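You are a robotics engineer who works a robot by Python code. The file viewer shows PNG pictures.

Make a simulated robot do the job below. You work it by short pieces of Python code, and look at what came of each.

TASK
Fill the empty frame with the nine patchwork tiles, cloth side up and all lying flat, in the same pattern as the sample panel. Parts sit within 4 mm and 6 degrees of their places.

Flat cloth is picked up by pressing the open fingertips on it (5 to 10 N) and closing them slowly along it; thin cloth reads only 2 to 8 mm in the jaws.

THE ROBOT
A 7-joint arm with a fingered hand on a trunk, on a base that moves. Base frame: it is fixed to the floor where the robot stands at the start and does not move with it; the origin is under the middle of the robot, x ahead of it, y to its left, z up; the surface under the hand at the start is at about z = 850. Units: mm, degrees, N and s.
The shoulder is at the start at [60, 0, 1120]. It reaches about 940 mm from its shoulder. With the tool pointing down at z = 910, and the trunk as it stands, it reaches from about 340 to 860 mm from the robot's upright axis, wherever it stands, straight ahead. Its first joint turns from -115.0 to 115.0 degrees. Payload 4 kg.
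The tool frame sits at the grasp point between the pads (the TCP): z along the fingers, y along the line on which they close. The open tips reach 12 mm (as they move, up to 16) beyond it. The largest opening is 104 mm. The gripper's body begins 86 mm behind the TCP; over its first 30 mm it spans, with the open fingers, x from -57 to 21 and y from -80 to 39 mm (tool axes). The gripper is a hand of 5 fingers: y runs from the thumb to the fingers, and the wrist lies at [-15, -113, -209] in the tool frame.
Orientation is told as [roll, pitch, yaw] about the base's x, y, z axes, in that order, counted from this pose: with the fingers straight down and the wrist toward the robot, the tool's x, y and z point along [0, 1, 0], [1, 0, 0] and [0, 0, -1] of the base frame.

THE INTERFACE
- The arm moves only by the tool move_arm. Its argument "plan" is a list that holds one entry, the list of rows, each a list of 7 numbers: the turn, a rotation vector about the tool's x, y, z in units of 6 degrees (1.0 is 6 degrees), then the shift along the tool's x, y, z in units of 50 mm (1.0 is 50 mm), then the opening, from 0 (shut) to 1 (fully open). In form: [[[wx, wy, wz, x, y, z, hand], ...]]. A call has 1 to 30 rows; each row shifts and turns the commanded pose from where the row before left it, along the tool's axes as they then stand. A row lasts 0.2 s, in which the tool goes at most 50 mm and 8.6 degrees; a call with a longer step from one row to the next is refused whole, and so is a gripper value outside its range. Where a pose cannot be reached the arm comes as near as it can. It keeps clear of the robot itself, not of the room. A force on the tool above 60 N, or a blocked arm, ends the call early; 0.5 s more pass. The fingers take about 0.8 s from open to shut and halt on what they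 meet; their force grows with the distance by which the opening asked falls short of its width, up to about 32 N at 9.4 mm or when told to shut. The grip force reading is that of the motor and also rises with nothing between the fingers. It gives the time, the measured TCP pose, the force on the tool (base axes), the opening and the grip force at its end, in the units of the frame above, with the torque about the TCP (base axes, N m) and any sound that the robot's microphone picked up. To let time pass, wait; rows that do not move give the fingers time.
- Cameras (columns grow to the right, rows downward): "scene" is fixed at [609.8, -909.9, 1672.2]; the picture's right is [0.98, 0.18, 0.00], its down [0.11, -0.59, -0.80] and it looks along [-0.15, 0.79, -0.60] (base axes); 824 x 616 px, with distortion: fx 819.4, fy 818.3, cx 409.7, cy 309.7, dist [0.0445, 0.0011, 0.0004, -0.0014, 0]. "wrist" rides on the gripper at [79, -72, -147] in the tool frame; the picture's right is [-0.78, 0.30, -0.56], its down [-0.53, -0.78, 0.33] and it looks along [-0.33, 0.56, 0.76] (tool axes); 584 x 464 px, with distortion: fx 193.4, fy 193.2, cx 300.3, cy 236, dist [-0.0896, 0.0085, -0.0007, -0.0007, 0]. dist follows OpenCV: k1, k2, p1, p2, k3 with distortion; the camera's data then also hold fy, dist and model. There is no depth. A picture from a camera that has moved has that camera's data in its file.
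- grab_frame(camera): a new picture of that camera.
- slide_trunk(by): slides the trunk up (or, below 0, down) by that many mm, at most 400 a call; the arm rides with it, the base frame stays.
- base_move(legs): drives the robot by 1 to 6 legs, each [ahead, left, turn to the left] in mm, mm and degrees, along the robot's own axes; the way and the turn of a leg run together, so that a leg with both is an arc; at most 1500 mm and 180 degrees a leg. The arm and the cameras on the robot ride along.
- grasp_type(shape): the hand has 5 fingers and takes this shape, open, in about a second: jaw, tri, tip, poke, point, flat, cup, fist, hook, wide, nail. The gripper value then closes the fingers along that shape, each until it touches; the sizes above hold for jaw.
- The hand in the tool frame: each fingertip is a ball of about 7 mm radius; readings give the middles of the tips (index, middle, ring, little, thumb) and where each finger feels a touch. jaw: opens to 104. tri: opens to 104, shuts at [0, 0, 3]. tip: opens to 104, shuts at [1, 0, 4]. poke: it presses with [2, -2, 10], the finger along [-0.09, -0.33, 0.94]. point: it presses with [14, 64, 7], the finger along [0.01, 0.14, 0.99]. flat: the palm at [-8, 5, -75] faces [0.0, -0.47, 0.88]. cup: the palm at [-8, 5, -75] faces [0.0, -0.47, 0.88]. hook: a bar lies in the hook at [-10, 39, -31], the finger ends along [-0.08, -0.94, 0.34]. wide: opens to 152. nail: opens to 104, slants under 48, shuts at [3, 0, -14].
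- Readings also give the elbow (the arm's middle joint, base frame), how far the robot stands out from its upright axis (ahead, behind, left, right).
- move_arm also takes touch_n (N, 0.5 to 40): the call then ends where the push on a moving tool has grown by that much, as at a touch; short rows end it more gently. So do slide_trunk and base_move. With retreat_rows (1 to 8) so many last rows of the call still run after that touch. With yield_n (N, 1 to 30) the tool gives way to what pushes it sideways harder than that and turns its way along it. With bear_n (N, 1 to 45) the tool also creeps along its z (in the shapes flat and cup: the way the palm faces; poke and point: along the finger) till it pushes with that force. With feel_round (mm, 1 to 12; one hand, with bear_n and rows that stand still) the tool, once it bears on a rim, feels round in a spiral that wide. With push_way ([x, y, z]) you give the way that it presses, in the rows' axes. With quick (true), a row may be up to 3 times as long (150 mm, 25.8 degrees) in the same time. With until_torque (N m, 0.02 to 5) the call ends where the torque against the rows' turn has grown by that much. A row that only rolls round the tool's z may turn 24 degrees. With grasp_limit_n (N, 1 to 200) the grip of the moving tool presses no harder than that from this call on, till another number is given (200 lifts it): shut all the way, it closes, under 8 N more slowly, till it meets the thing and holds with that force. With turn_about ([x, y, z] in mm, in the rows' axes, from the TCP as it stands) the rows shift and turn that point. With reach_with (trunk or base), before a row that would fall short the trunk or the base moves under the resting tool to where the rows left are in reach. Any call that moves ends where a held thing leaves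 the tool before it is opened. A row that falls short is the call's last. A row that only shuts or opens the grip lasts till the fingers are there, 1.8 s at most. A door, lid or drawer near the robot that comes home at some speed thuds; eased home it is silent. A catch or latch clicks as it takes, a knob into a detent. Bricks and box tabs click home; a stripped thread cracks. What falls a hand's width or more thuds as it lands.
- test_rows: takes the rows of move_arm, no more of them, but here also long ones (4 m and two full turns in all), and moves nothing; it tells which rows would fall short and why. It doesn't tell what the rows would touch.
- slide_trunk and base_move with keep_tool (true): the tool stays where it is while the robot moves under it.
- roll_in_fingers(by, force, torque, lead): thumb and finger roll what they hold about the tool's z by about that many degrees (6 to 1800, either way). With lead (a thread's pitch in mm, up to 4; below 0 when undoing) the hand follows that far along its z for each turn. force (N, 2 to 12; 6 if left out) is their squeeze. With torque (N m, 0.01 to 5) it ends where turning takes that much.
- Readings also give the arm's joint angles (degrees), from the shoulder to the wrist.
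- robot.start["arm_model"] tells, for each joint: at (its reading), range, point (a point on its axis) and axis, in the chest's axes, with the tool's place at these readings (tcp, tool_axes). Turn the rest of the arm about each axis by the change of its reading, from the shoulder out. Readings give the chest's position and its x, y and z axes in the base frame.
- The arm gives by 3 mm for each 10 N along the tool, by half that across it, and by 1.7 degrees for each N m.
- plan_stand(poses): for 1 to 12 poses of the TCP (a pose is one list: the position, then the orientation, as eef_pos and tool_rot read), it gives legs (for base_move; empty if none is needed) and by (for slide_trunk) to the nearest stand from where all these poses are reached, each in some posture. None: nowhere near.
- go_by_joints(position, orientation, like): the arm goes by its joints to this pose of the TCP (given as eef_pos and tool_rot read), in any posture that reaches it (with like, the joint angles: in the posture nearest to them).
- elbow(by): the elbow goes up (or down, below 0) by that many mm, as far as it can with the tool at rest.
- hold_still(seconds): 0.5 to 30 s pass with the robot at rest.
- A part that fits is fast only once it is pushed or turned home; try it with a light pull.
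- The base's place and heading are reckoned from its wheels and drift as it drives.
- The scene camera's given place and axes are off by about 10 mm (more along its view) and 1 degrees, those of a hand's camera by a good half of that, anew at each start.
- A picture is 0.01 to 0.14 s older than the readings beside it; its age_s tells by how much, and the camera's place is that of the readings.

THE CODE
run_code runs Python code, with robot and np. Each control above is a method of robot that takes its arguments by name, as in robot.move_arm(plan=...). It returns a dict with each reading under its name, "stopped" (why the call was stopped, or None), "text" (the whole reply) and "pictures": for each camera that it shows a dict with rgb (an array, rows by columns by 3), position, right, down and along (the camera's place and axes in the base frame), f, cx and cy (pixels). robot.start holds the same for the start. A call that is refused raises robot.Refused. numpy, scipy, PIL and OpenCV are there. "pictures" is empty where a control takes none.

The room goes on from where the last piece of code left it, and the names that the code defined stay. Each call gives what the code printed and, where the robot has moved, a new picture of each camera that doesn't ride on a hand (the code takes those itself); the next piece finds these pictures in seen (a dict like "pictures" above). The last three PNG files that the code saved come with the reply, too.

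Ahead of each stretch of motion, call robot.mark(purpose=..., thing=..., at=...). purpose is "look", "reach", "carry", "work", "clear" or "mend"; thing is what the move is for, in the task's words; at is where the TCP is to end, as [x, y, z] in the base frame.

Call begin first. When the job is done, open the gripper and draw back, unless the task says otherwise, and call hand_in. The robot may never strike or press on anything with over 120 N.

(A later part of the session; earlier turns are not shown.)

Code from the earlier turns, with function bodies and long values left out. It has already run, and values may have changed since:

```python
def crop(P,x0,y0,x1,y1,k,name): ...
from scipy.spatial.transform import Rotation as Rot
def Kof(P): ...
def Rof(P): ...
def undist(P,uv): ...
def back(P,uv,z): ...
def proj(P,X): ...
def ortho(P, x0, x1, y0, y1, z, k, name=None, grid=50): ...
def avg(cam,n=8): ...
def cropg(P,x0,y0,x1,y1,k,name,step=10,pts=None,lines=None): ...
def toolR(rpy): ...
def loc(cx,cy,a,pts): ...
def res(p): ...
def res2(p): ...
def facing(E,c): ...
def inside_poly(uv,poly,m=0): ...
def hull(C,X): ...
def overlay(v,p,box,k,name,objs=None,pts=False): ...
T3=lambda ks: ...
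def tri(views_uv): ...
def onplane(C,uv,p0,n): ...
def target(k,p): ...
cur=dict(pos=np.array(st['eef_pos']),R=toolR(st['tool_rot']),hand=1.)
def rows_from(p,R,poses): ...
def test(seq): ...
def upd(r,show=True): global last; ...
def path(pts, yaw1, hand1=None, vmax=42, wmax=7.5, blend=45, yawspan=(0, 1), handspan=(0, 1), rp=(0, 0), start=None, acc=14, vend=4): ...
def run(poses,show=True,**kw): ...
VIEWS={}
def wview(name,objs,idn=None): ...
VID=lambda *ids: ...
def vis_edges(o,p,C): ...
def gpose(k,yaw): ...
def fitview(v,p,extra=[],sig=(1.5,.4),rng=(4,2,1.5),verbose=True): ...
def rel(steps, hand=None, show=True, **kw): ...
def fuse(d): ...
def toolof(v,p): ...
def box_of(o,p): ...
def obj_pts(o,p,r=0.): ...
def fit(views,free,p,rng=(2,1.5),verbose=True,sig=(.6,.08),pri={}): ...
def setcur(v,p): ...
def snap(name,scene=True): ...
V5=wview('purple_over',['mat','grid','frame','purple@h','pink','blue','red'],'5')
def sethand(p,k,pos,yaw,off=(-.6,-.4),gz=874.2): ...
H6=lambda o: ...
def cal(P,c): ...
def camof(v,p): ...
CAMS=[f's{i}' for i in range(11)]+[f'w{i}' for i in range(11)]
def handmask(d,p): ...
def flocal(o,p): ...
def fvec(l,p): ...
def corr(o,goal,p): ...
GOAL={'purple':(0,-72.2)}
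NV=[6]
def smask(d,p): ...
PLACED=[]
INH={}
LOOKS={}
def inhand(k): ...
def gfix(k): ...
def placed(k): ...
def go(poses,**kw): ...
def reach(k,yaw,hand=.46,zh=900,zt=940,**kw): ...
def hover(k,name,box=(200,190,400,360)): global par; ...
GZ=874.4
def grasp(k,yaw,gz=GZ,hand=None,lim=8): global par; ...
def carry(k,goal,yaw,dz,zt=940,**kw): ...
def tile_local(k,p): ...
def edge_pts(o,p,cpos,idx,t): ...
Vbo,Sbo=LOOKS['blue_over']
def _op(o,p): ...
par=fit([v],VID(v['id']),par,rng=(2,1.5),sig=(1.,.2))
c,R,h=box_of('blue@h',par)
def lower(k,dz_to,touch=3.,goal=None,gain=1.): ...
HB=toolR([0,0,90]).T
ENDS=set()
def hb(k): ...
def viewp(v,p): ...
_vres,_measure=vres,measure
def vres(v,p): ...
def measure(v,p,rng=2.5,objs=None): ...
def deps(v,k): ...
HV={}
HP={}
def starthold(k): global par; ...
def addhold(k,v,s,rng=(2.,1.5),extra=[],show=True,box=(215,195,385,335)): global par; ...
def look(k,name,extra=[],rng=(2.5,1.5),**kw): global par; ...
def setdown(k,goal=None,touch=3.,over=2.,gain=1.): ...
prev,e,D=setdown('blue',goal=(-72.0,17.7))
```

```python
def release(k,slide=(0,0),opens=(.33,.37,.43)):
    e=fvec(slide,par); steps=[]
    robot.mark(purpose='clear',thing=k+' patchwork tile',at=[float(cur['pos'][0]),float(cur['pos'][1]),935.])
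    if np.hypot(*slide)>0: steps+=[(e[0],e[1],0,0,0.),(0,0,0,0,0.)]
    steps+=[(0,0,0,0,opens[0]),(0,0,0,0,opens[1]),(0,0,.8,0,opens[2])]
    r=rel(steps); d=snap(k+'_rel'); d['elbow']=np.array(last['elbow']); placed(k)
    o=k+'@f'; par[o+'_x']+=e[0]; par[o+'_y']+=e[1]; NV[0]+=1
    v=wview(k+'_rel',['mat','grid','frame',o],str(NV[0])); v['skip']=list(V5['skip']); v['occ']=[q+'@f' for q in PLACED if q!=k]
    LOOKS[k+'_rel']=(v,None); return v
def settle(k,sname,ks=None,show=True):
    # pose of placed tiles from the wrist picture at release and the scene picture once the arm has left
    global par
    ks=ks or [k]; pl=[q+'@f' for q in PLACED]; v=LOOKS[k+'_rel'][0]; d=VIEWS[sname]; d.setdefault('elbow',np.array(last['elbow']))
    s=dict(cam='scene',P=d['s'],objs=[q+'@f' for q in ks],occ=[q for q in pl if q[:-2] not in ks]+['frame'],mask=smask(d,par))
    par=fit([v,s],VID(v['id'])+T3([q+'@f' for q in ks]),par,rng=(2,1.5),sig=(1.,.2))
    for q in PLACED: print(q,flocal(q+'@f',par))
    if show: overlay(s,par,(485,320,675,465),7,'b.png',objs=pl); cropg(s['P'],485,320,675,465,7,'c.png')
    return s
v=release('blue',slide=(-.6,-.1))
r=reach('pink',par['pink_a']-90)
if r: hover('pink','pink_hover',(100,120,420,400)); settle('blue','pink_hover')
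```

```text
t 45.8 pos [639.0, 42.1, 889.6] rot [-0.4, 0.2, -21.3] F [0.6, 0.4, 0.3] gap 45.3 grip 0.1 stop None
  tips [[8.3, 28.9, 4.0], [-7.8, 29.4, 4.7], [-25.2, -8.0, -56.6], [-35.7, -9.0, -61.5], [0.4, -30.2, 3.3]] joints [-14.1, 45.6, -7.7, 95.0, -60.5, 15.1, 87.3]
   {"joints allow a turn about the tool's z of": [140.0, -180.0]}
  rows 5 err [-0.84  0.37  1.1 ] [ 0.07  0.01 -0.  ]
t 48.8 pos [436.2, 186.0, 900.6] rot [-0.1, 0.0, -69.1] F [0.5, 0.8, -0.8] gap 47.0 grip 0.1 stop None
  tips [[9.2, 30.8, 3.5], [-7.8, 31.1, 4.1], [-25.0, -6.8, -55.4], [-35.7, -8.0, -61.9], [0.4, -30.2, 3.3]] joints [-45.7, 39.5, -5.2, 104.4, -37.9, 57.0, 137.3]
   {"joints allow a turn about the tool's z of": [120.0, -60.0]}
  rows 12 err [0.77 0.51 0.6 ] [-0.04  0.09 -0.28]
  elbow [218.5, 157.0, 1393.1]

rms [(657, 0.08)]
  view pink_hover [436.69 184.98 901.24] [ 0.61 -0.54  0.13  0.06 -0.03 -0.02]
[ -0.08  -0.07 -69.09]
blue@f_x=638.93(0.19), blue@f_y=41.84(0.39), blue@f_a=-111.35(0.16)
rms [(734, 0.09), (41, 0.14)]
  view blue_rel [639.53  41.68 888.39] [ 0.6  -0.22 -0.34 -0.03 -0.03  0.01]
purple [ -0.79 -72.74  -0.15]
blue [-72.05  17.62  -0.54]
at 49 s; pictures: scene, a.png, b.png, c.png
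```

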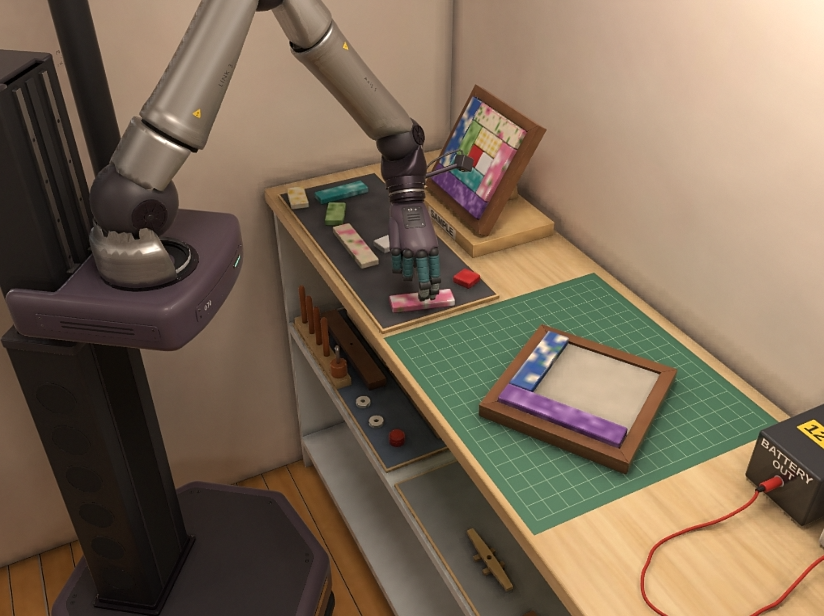

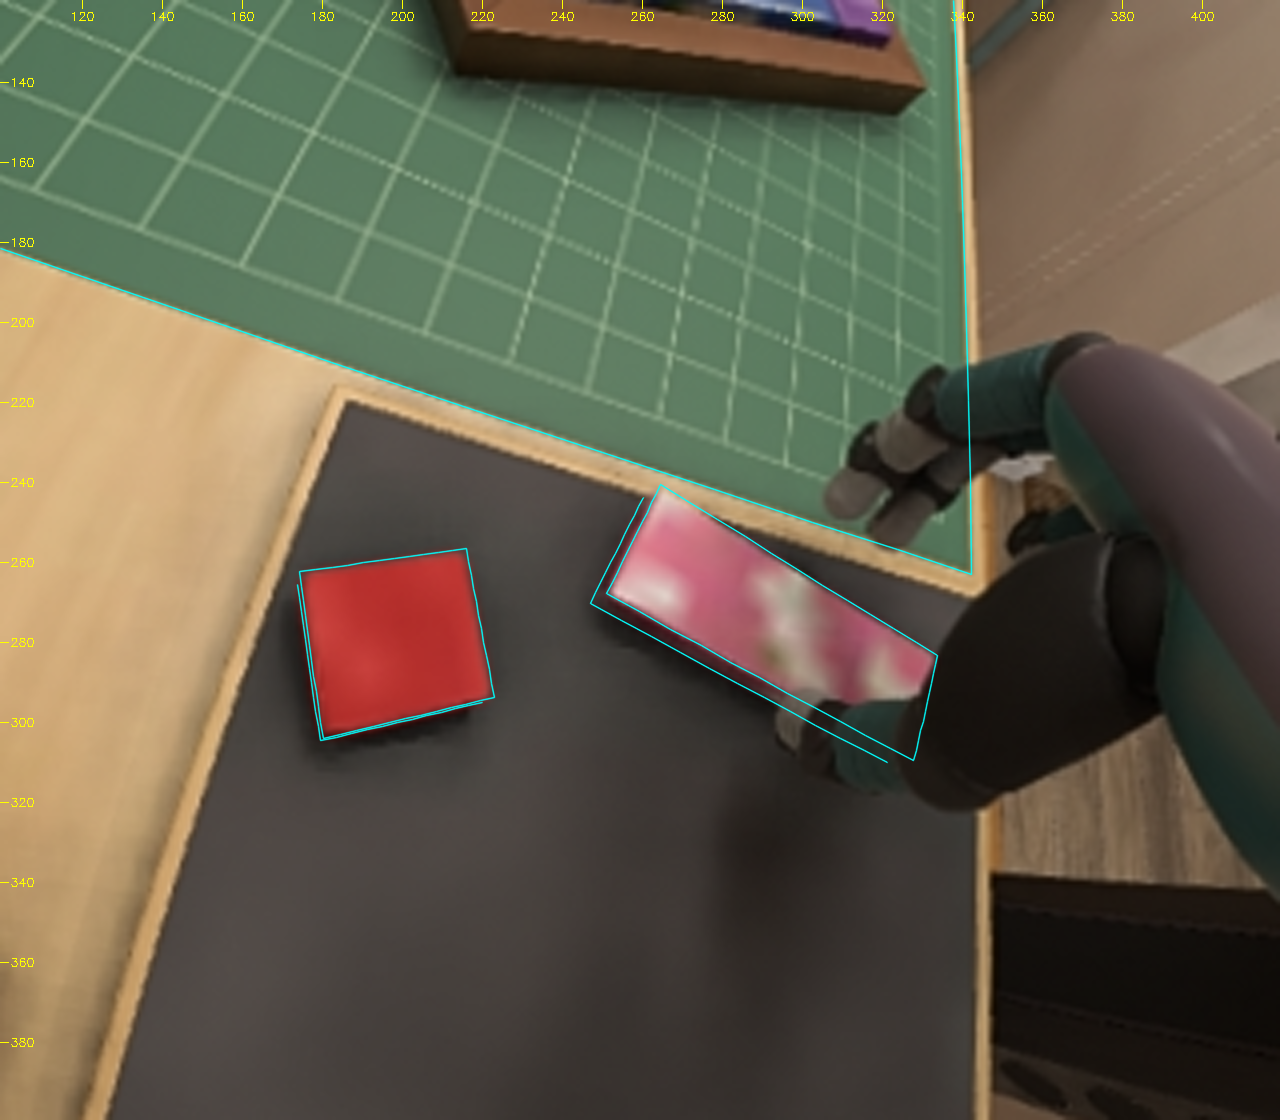

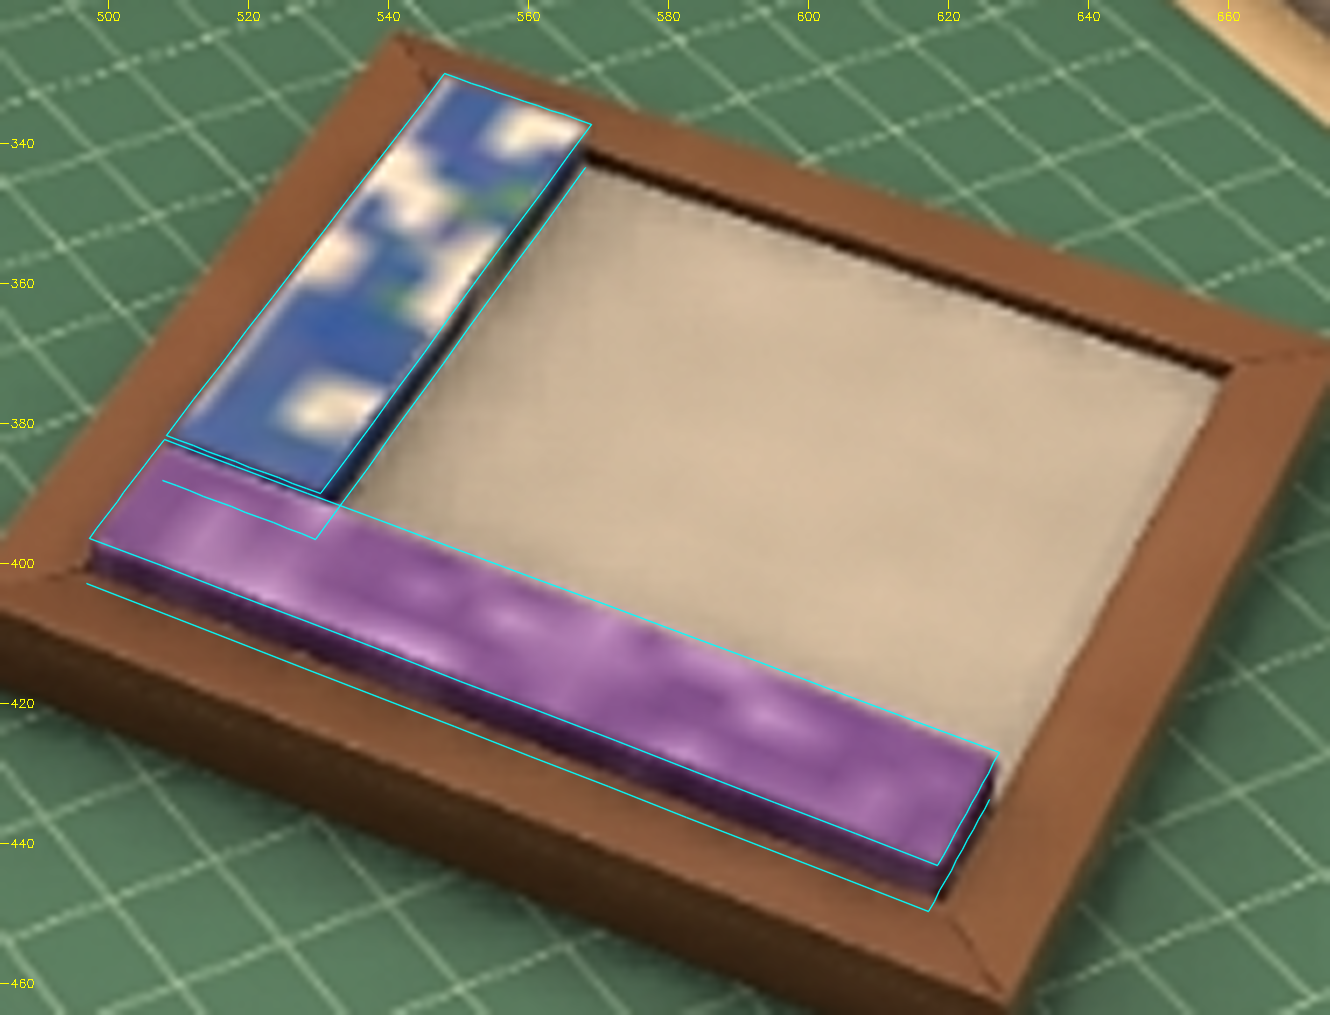

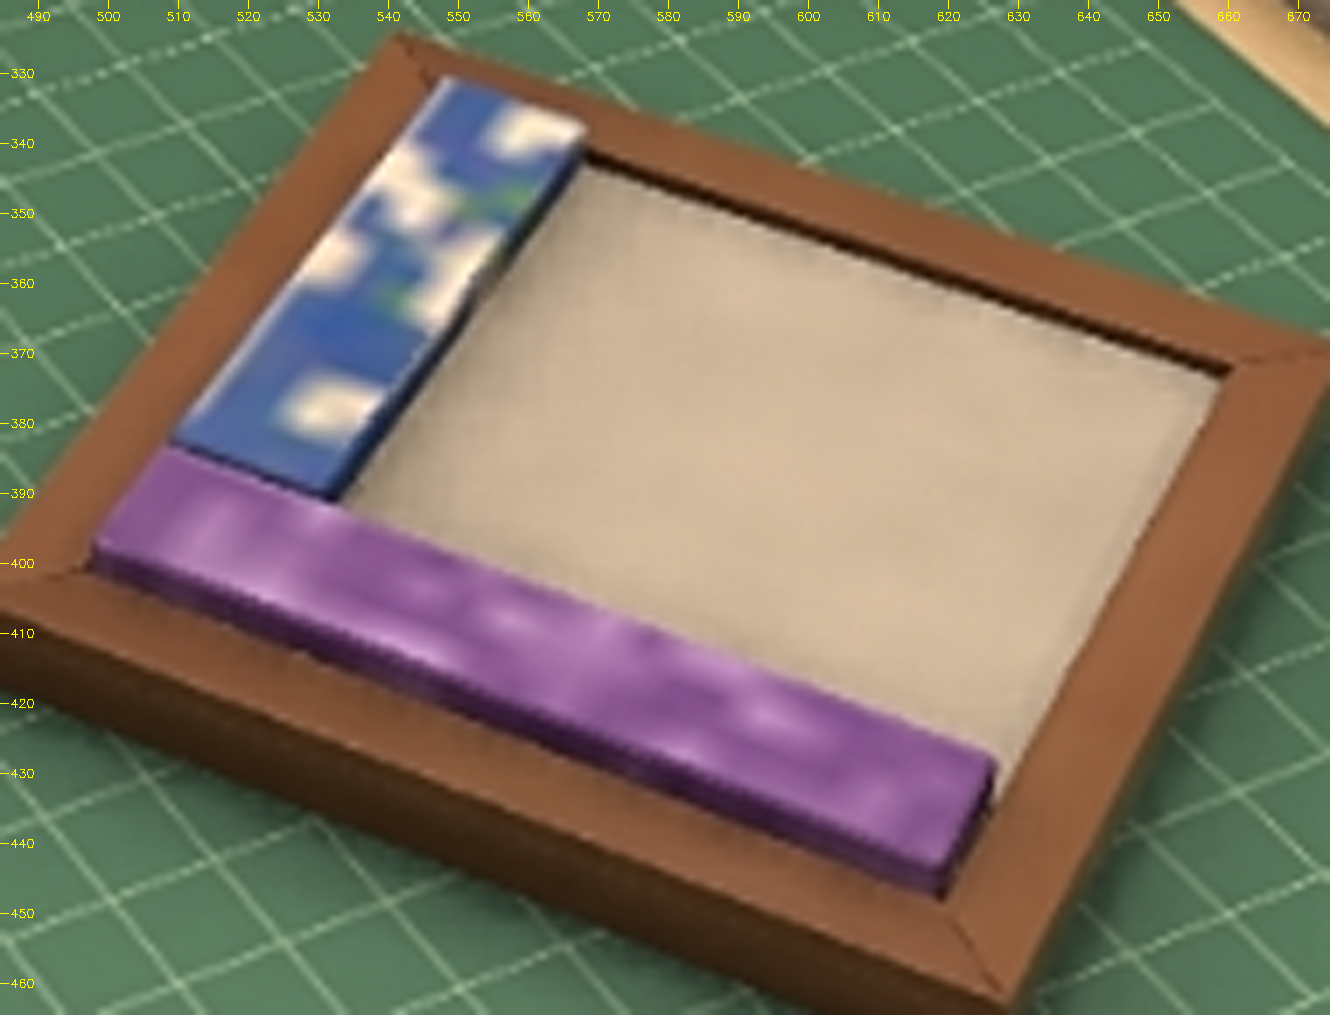

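```python
GOAL['pink']=(72.0,-0.4)
def fetch(k,pyaw,yaw,dz=16.,gz=GZ,gap=(30,37),**kw):
    r=grasp(k,pyaw,gz=gz,**kw); starthold(k)
    if not(gap[0]<r['finger_gap']<gap[1]) or sum(t is not None for t in r.get('touch',[]))<3: print('CHECK GRIP'); return None
    return carry(k,GOAL[k],yaw,dz)
r=fetch('pink',par['pink_a']-90,par['fa'])
if r: look('pink','pink_over')
```

```text
t 51.5 pos [437.4, 187.6, 872.6] rot [0.2, 0.3, -68.7] F [0.1, 0.8, -0.5] gap 32.7 grip 8.0 stop None
  tips [[9.5, 21.8, 3.6], [-8.6, 22.3, 3.2], [-25.3, -7.4, -58.7], [-35.6, -7.5, -65.4], [0.3, -24.3, 2.5]] joints [-45.3, 43.1, -4.6, 104.5, -39.7, 53.8, 140.5]
   {'mean force': [-0.12, 0.1, 0.16], 'touch': [[9.3, 16.7, 3.7], [-9.2, 16.3, 4.0], None, None, [0.0, -17.8, 2.6]], "joints allow a turn about the tool's z of": [120.0, -50.0]}
  rows 7 err [ 1.97  2.11 -1.8 ] [ 0.35 -0.08  0.12]

rms [(458, 0.08)]
  view pink_grip [435.74 186.34 872.83] [-0.85 -0.27 -0.03 -0.02 -0.01 -0.02]
in hand (expected) [-1.21 -0.6   6.39]
in hand from tray [-1.21  0.56  6.39] [-0.23 -0.21  0.12]
t 55.2 pos [766.6, -26.1, 900.9] rot [0.3, 0.3, -20.9] F [0.2, -0.4, -0.6] gap 32.0 grip 7.8 stop None
  tips [[9.5, 21.8, 3.6], [-8.6, 22.3, 3.2], [-25.5, -5.1, -65.2], [-36.9, -6.8, -70.8], [0.3, -24.3, 2.5]] joints [5.7, 59.4, 10.7, 64.2, -45.6, 27.8, 53.6]
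   {'touch': [[9.4, 16.3, 4.5], [-8.9, 17.2, 4.2], None, None, [0.0, -19.3, 2.9]], "joints allow a turn about the tool's z of": [70.0, -90.0]}
  rows 16 err [-1.76 -0.77  0.05] [ 0.39  0.17 -0.09]
  elbow [360.2, -28.9, 1300.8]
hpink0=-1.19(0.33), hpink1=-0.90(0.16), hpink2=6.68(0.28), hpink3=0.34(0.62), hpink4=-0.03(0.32), hpink5=0.09(0.24), hpink6=1.00(0.23)
rms [(43, 0.33), (650, 0.16), (27, 0.32)]
  view pink_over [766.64 -25.39 901.13] [ 0.35  0.11 -0.43 -0.12  0.12 -0.05]
dz 16.29 local [70.26 -1.02 -0.34] tilt -0.68 0.04
at 55 s; pictures: scene, a.png, b.png
```

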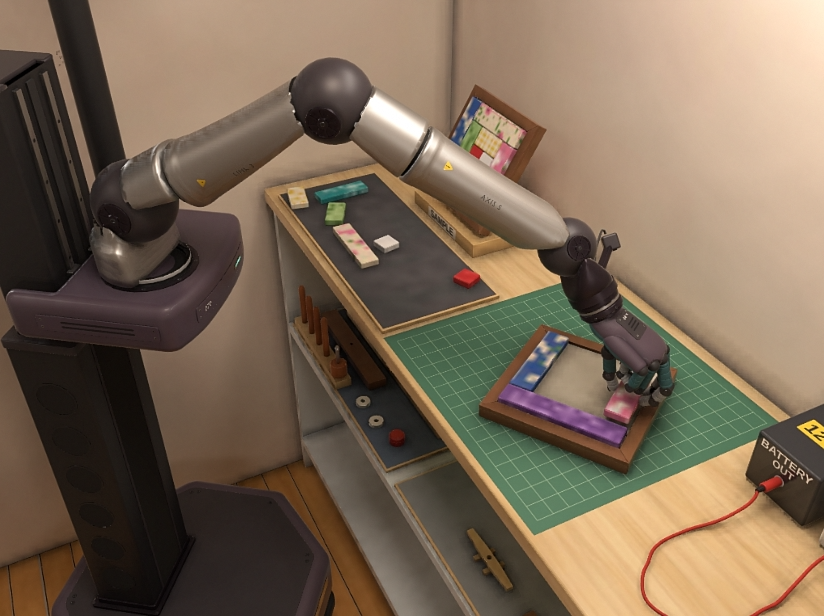

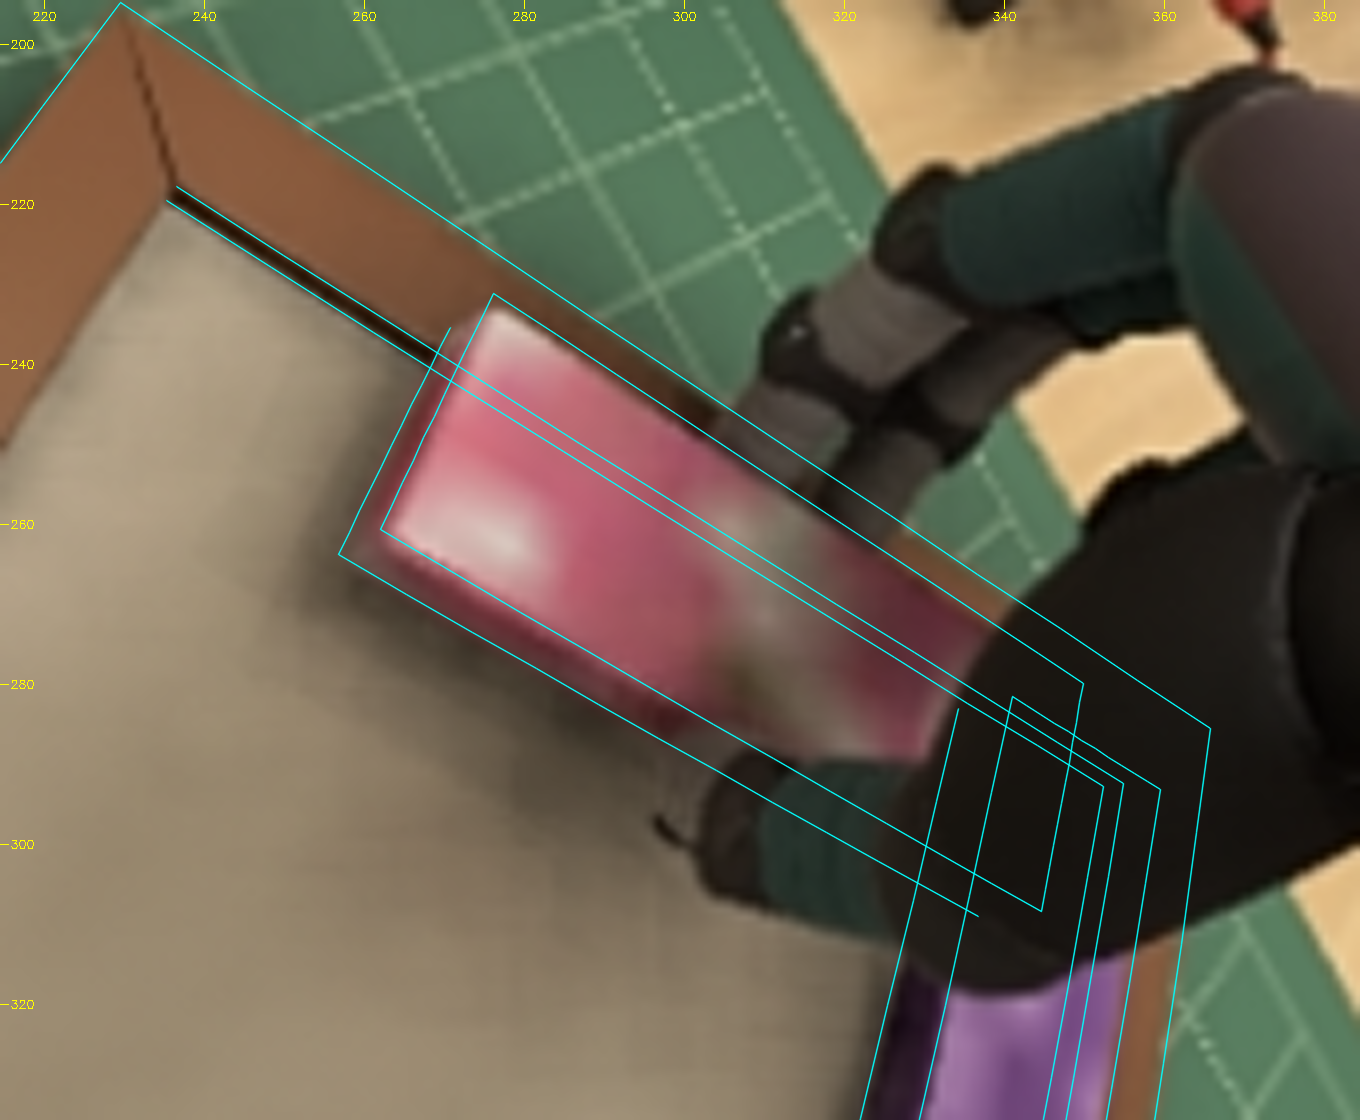

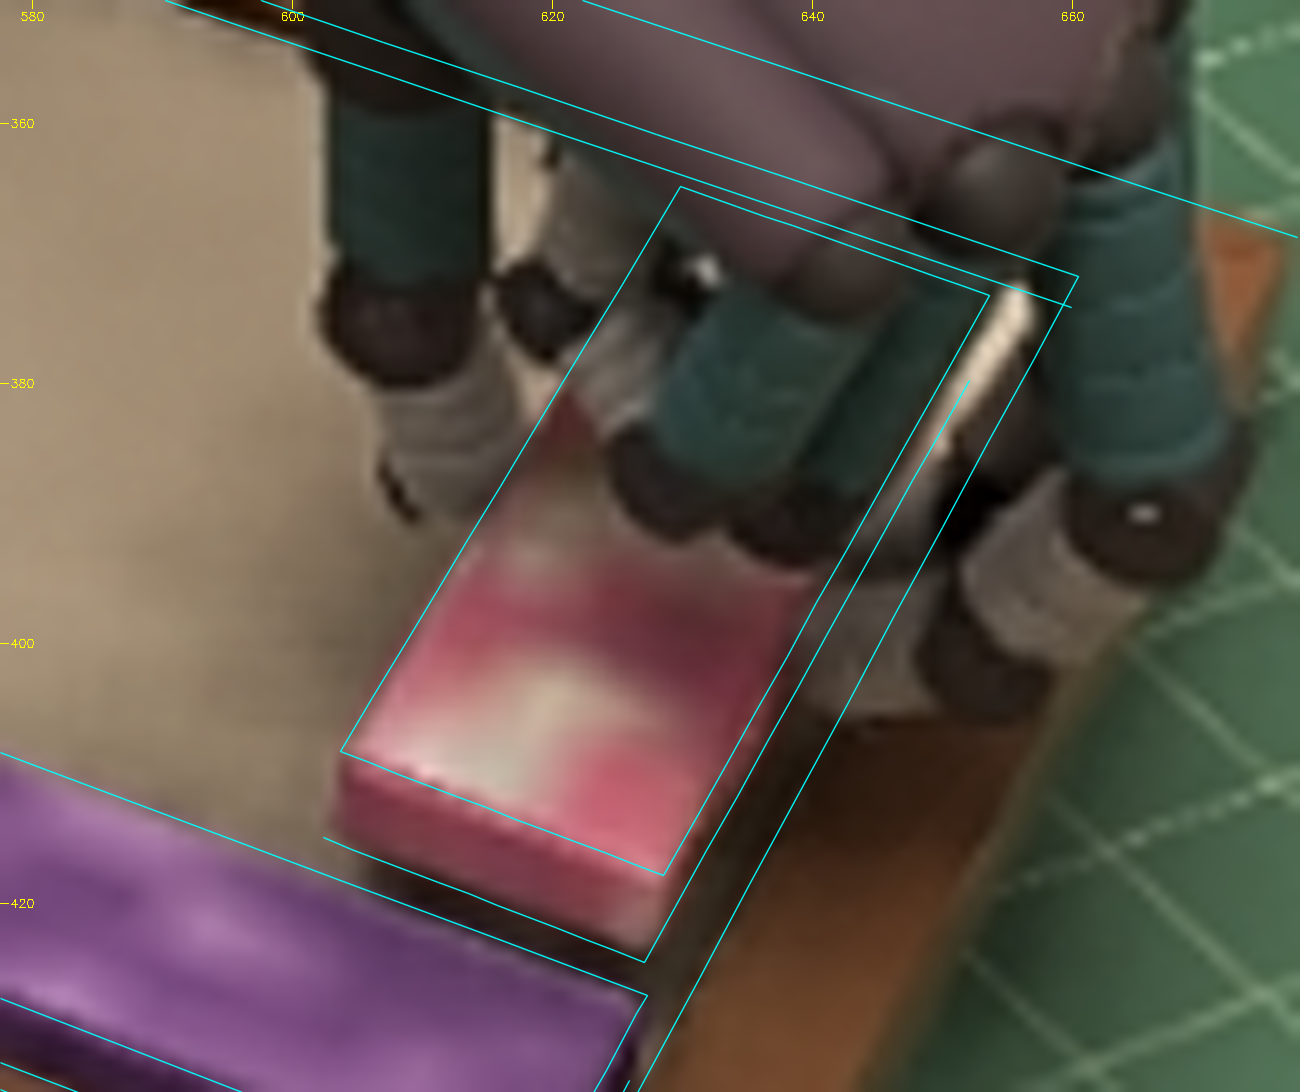

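```python
v,s=LOOKS['pink_over']
def objres(v,p):
    out={}
    for o,M in v['meas']:
        w=dict(v); w['meas']=[(o,M)]; w['tp']=[]; r=vres(w,p)*.5
        out[o]={int(i):(int((M[:,0]==i).sum()),round(float(np.median(r[M[:,0]==i])),2)) for i in np.unique(M[:,0])} if o!='grid' else round(float(np.median(np.abs(r)))*1.48/.6,2)
    return out
print(objres(v,par))
d=VIEWS['pink_hover']; sf=dict(cam='scene',P=d['s'],objs=['frame'],occ=['purple@f','blue@f'],skip=V5['skip'])
_=fit([sf],['fx','fy','fa'],par,rng=(1.5,)); print(par['fx'],par['fy'],par['fa'])
prev,e,D=lower('pink',6.,goal=(71.6,-0.4))
look('pink','pink_over2'); print('moved',cur['pos']-prev,'asked',e,D)
```

```text
{'mat': {1: (64, -0.13), 2: (59, 0.05), 3: (136, -0.08)}, 'grid': 0.24, 'frame': {0: (127, 0.05), 1: (1, 0.48), 2: (57, 0.11), 3: (33, 0.07), 11: (12, -0.17), 15: (12, 0.01)}, 'pink@h': {0: (14, 0.2), 2: (15, -0.13), 6: (15, -0.4)}}
fx=700.01(0.09), fy=-0.29(0.08), fa=-20.82(0.06)
rms [(261, 0.09)]
700.0254167731517 -0.22552279107109682 -20.813043749649925
pink@h local [70.26 -1.02 -0.34] error to fix [1.34 0.62 0.34]
t 57.2 pos [769.1, -25.5, 889.9] rot [0.2, 0.2, -20.5] F [0.4, -1.0, -0.7] gap 31.5 grip 7.9 stop None
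  tips [[9.5, 21.8, 3.6], [-8.6, 22.3, 3.2], [-25.1, -4.5, -65.7], [-36.9, -6.8, -70.8], [0.3, -24.3, 2.5]] joints [5.6, 60.9, 10.5, 63.1, -45.7, 27.1, 53.2]
   {'touch': [[8.3, 17.0, 4.6], [-9.6, 17.5, 4.3], None, None, [0.5, -19.5, 3.6]], "joints allow a turn about the tool's z of": [60.0, -90.0]}
  rows 8 err [ 0.99 -0.22 -0.94] [ 0.07 -0.18  0.22]
[-0.01, 0.0, 0.01]
hpink0=-1.22(0.32), hpink1=-0.96(0.14), hpink2=6.57(0.26), hpink3=0.14(0.55), hpink4=0.03(0.30), hpink5=0.28(0.22), hpink6=0.94(0.21)
rms [(43, 0.22), (648, 0.16), (26, 0.3), (641, 0.16), (17, 0.33)]
  view pink_over2 [769.69 -25.19 890.62] [ 0.54  0.39 -0.21 -0.03  0.11 -0.03]
dz 5.9 local [73.    0.19 -0.04] tilt -0.44 0.05
moved [  3.05   0.19 -10.5 ] asked [1.47 0.11 0.34] 10.289183651220014
at 57 s; pictures: scene, a.png, b.png
```

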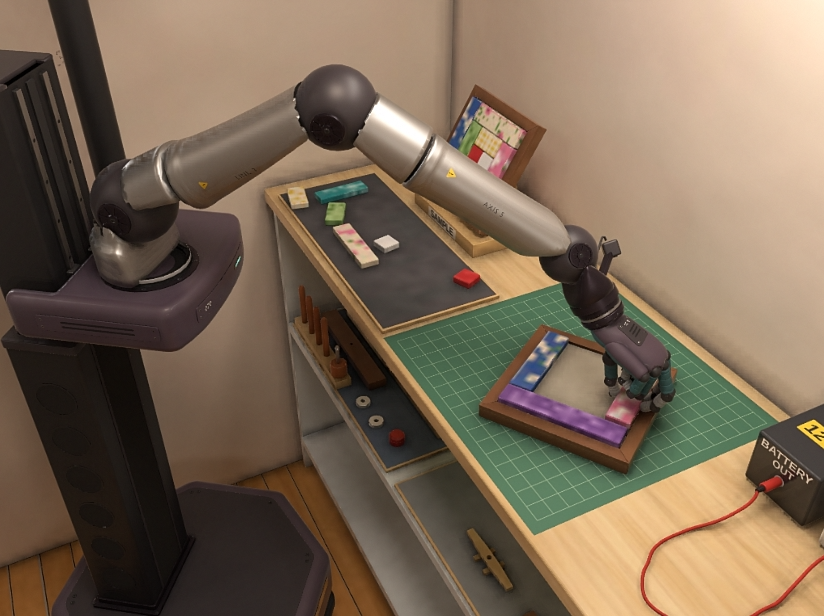

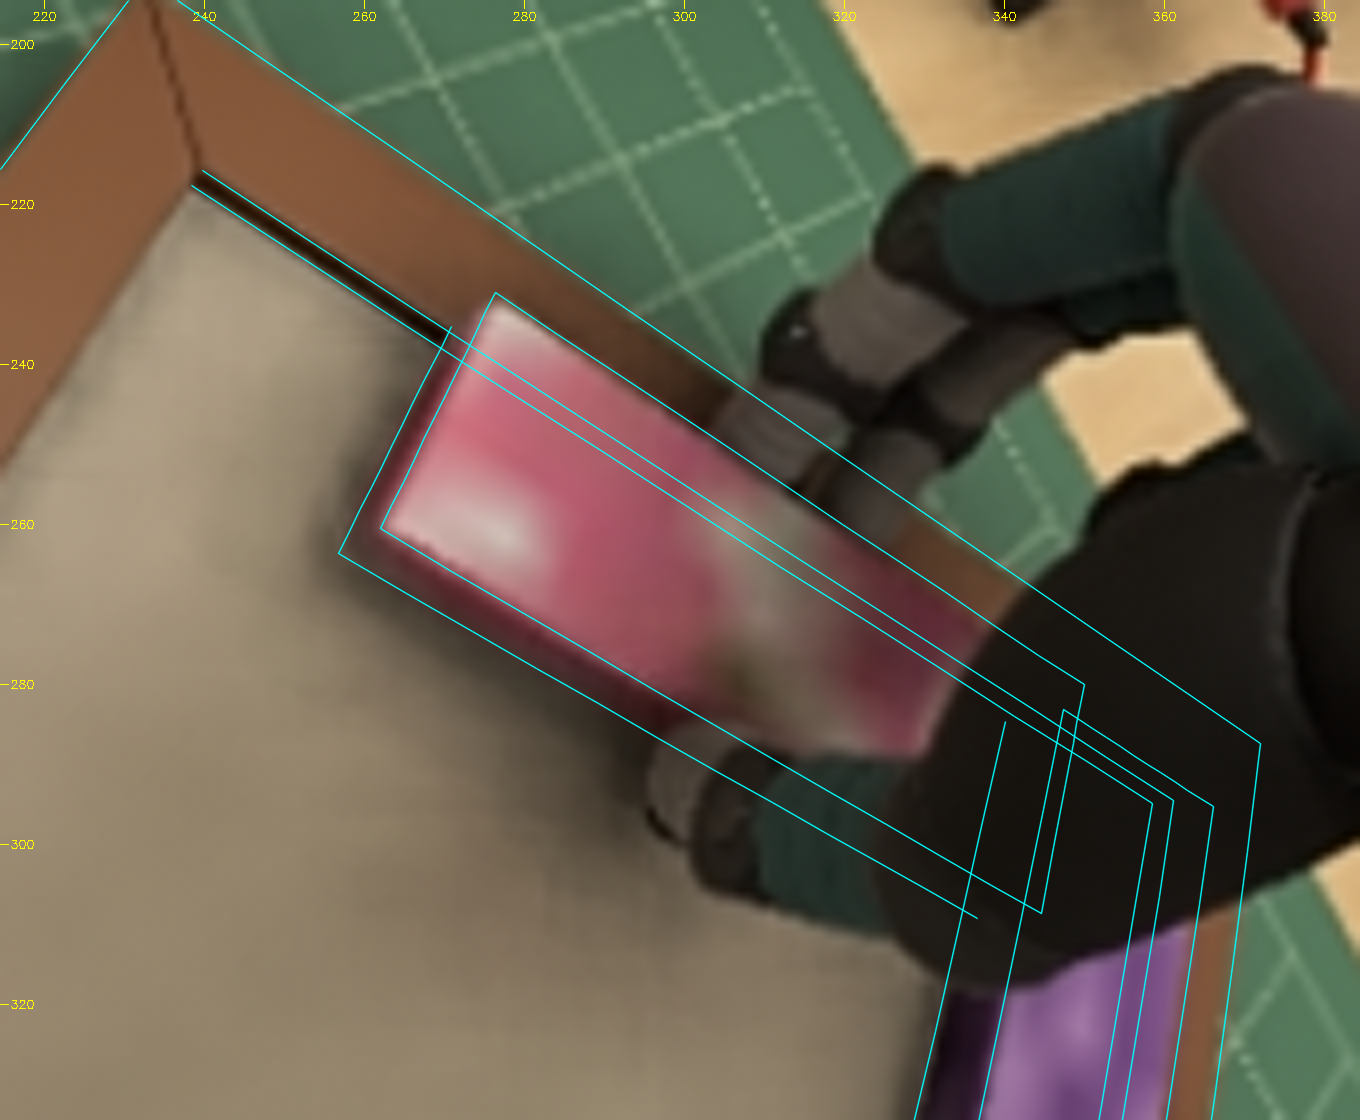

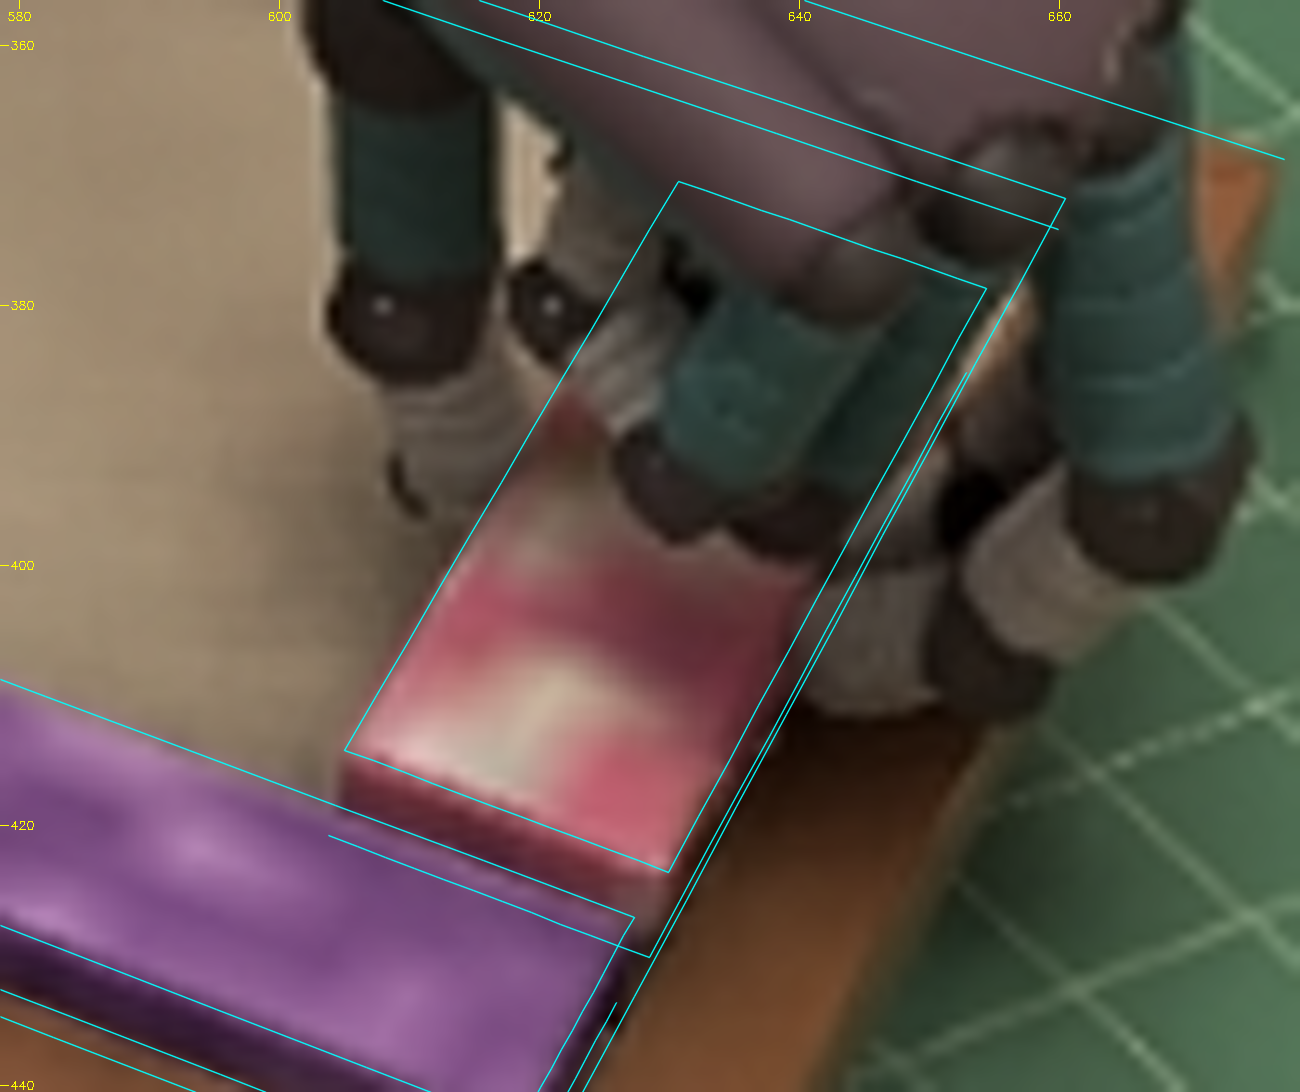

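```python
prev,e,D=setdown('pink',goal=(72.1,-0.8),over=.5)
look('pink','pink_down'); print('moved',cur['pos']-prev,'asked',e,D)
```

```text
pink@h local [73.    0.19 -0.04] error to fix [-0.9  -0.99  0.04]
t 59.5 pos [768.3, -25.5, 887.1] rot [0.2, 0.2, -20.6] F [-0.6, -0.3, 0.9] gap 30.1 grip 8.1 stop stopped in row 9: the force on the tool changed by as much as was asked; the commanded pose now lies on the row's line, as far along as the tool got
  tips [[9.5, 21.8, 3.6], [-8.6, 22.3, 3.2], [-25.1, -4.5, -65.7], [-36.9, -6.8, -70.8], [0.3, -24.3, 2.5]] joints [5.4, 61.1, 10.0, 63.4, -45.8, 26.6, 53.6]
   {'touch': [[8.9, 18.1, 5.4], [-9.2, 17.1, 4.2], None, None, [0.1, -18.9, 2.8]], "joints allow a turn about the tool's z of": [70.0, -90.0], 'stopped in row 9': "the force on the tool changed by as much as was asked; the commanded pose now lies on the row's line, as far along as the tool got"}
  rows 10 err [-0.19  0.3   2.97] [ 0.13 -0.15 -0.07]
[-0.03, 0.02, 0.03]
hpink0=-1.16(0.31), hpink1=-1.03(0.12), hpink2=6.57(0.24), hpink3=0.14(0.50), hpink4=0.12(0.29), hpink5=0.08(0.20), hpink6=1.05(0.21)
rms [(43, 0.34), (648, 0.16), (26, 0.29), (642, 0.16), (17, 0.37), (662, 0.16), (17, 0.21)]
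  view pink_down [768.82 -25.76 887.33] [ 0.43  0.06 -0.62 -0.07  0.12 -0.01]
dz 2.61 local [72.32 -0.59  0.14] tilt -0.42 0.14
moved [-0.87 -0.57 -3.29] asked [-1.2  -0.61  0.04] 6.396486469176011
at 59 s; pictures: scene, a.png, b.png
```

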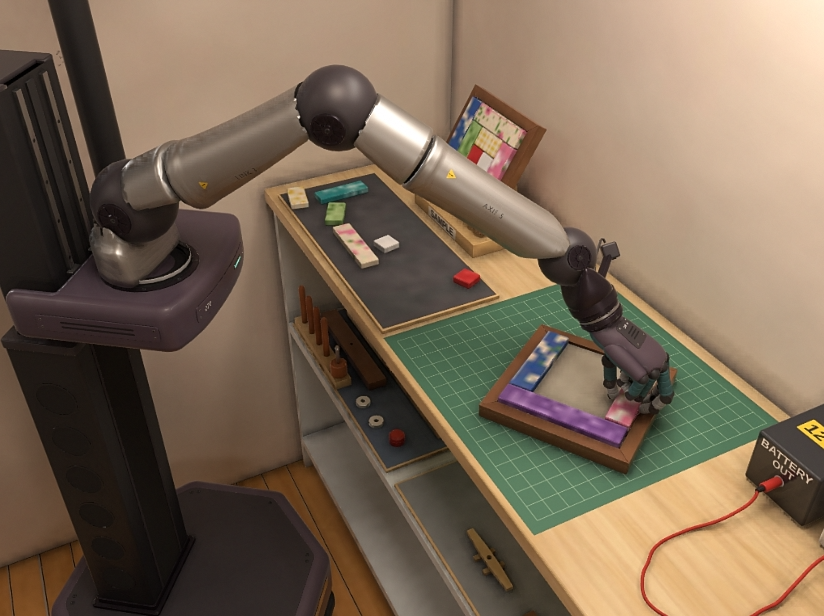

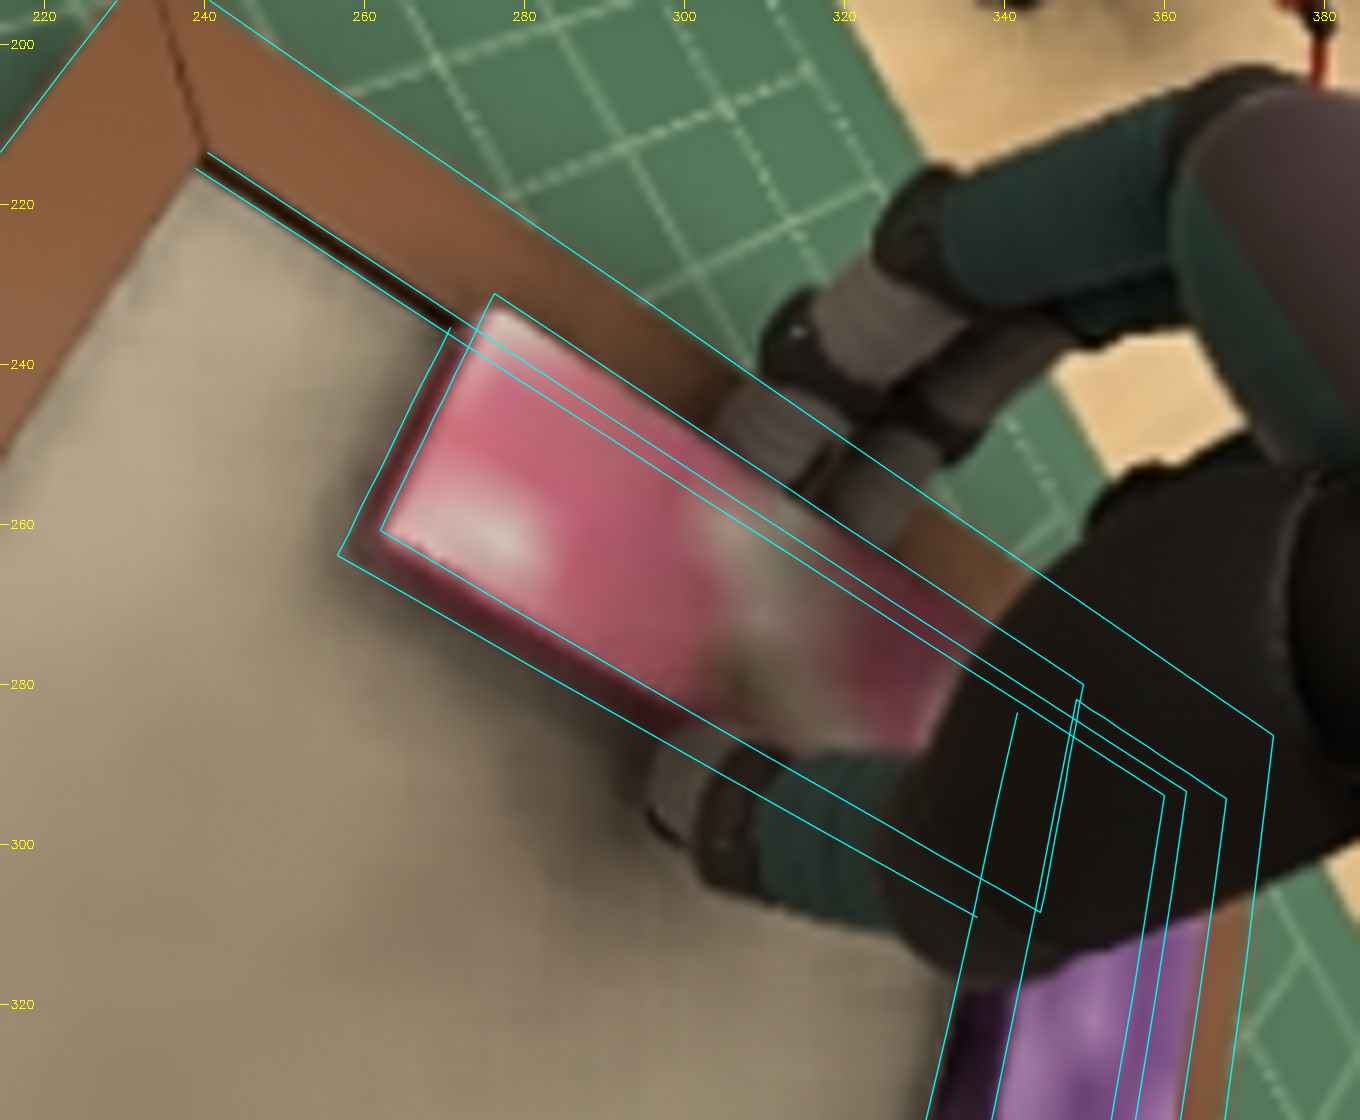

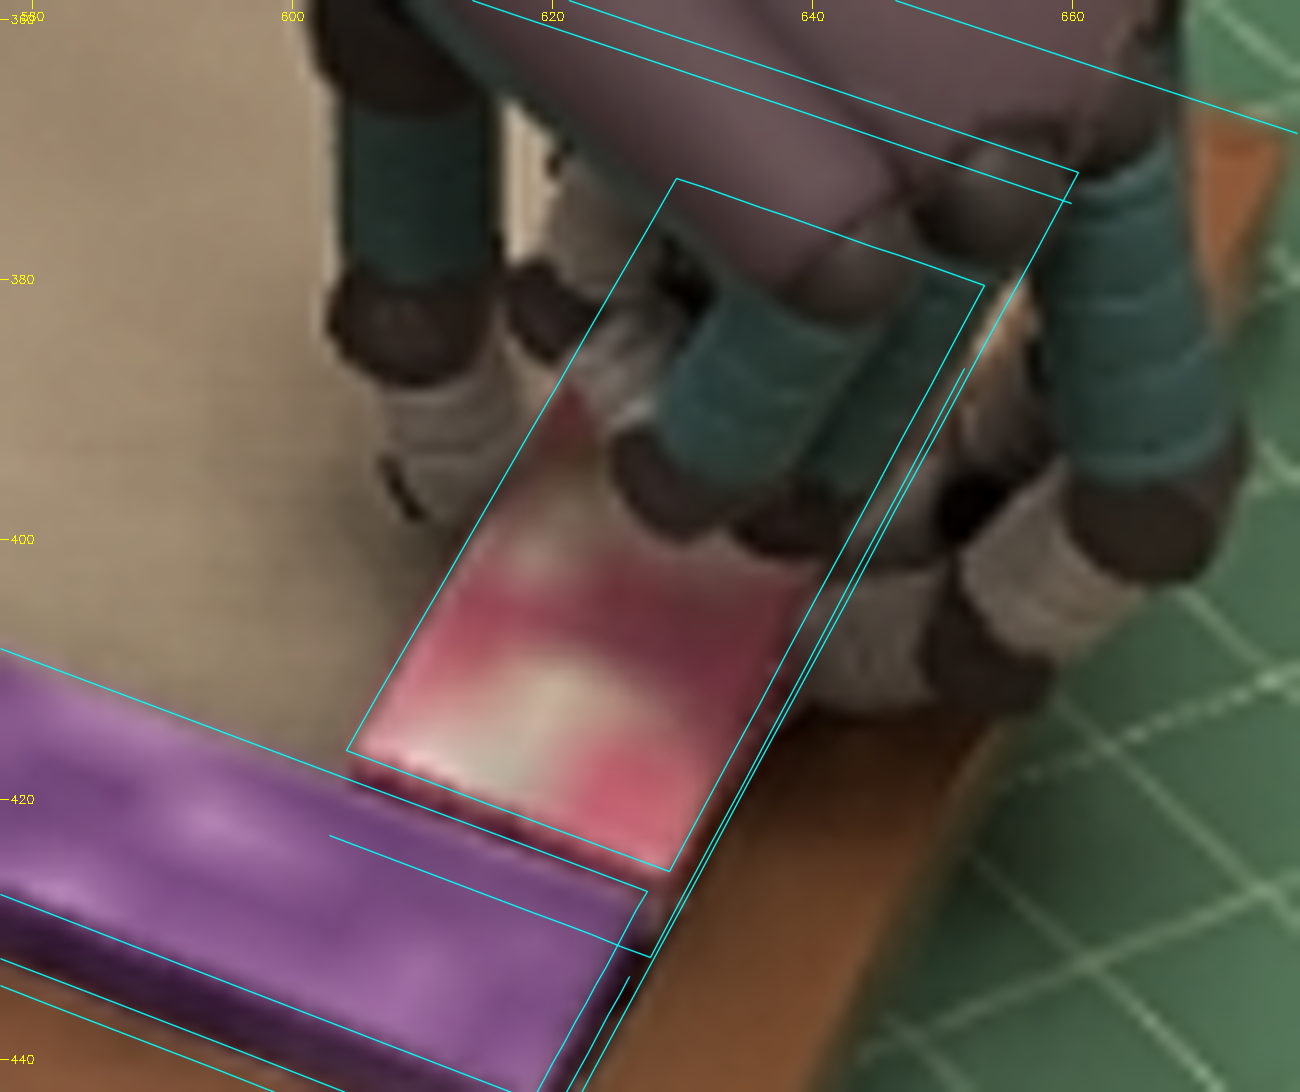

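```python
v=release('pink',slide=(0,-.3))
r=reach('white',par['white_a']-90)
if r: hover('white','white_hover',(100,120,420,400)); settle('pink','white_hover')
```

```text
t 61.3 pos [768.1, -25.2, 886.0] rot [0.2, 0.3, -20.5] F [0.4, -0.2, 0.4] gap 43.6 grip 0.1 stop None
  tips [[8.9, 29.2, 4.4], [-8.7, 28.9, 3.8], [-25.6, -7.1, -58.8], [-36.9, -7.5, -65.9], [0.5, -31.0, 2.8]] joints [5.5, 60.9, 10.0, 63.6, -45.8, 26.6, 53.6]
   {"joints allow a turn about the tool's z of": [70.0, -90.0]}
  rows 5 err [-0.61  0.84 -2.13] [ 0.17 -0.04  0.1 ]
t 65.6 pos [339.5, 353.6, 899.5] rot [0.0, -0.3, -42.4] F [0.0, -0.3, 0.0] gap 46.2 grip 0.0 stop None
  tips [[8.9, 29.2, 4.4], [-7.8, 31.0, 3.8], [-25.2, -6.7, -55.6], [-36.3, -7.9, -61.9], [-0.1, -31.3, 2.4]] joints [-64.2, 42.5, 2.7, 98.7, -43.3, 60.8, 138.0]
   {"joints allow a turn about the tool's z of": [120.0, -350.0]}
  rows 19 err [-0.49 -0.25 -0.5 ] [-0.2  -0.22 -0.1 ]
  elbow [163.3, 214.0, 1383.1]

rms [(502, 0.12)]
  view white_hover [339.47 352.6  898.5 ] [-0.05 -0.64 -0.72  0.   -0.02  0.13]
[ -0.    -0.44 -42.2 ]
pink@f_x=767.37(0.16), pink@f_y=-26.22(0.33), pink@f_a=-110.76(0.21)
rms [(671, 0.15), (37, 0.31)]
  view pink_rel [768.09 -26.47 887.65] [ 0.23 -0.48  0.89 -0.1   0.06 -0.04]
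purple [ -0.79 -72.74  -0.15]
blue [-72.05  17.62  -0.54]
pink [72.19 -0.37  0.05]
at 66 s; pictures: scene, a.png, b.png, c.png
```

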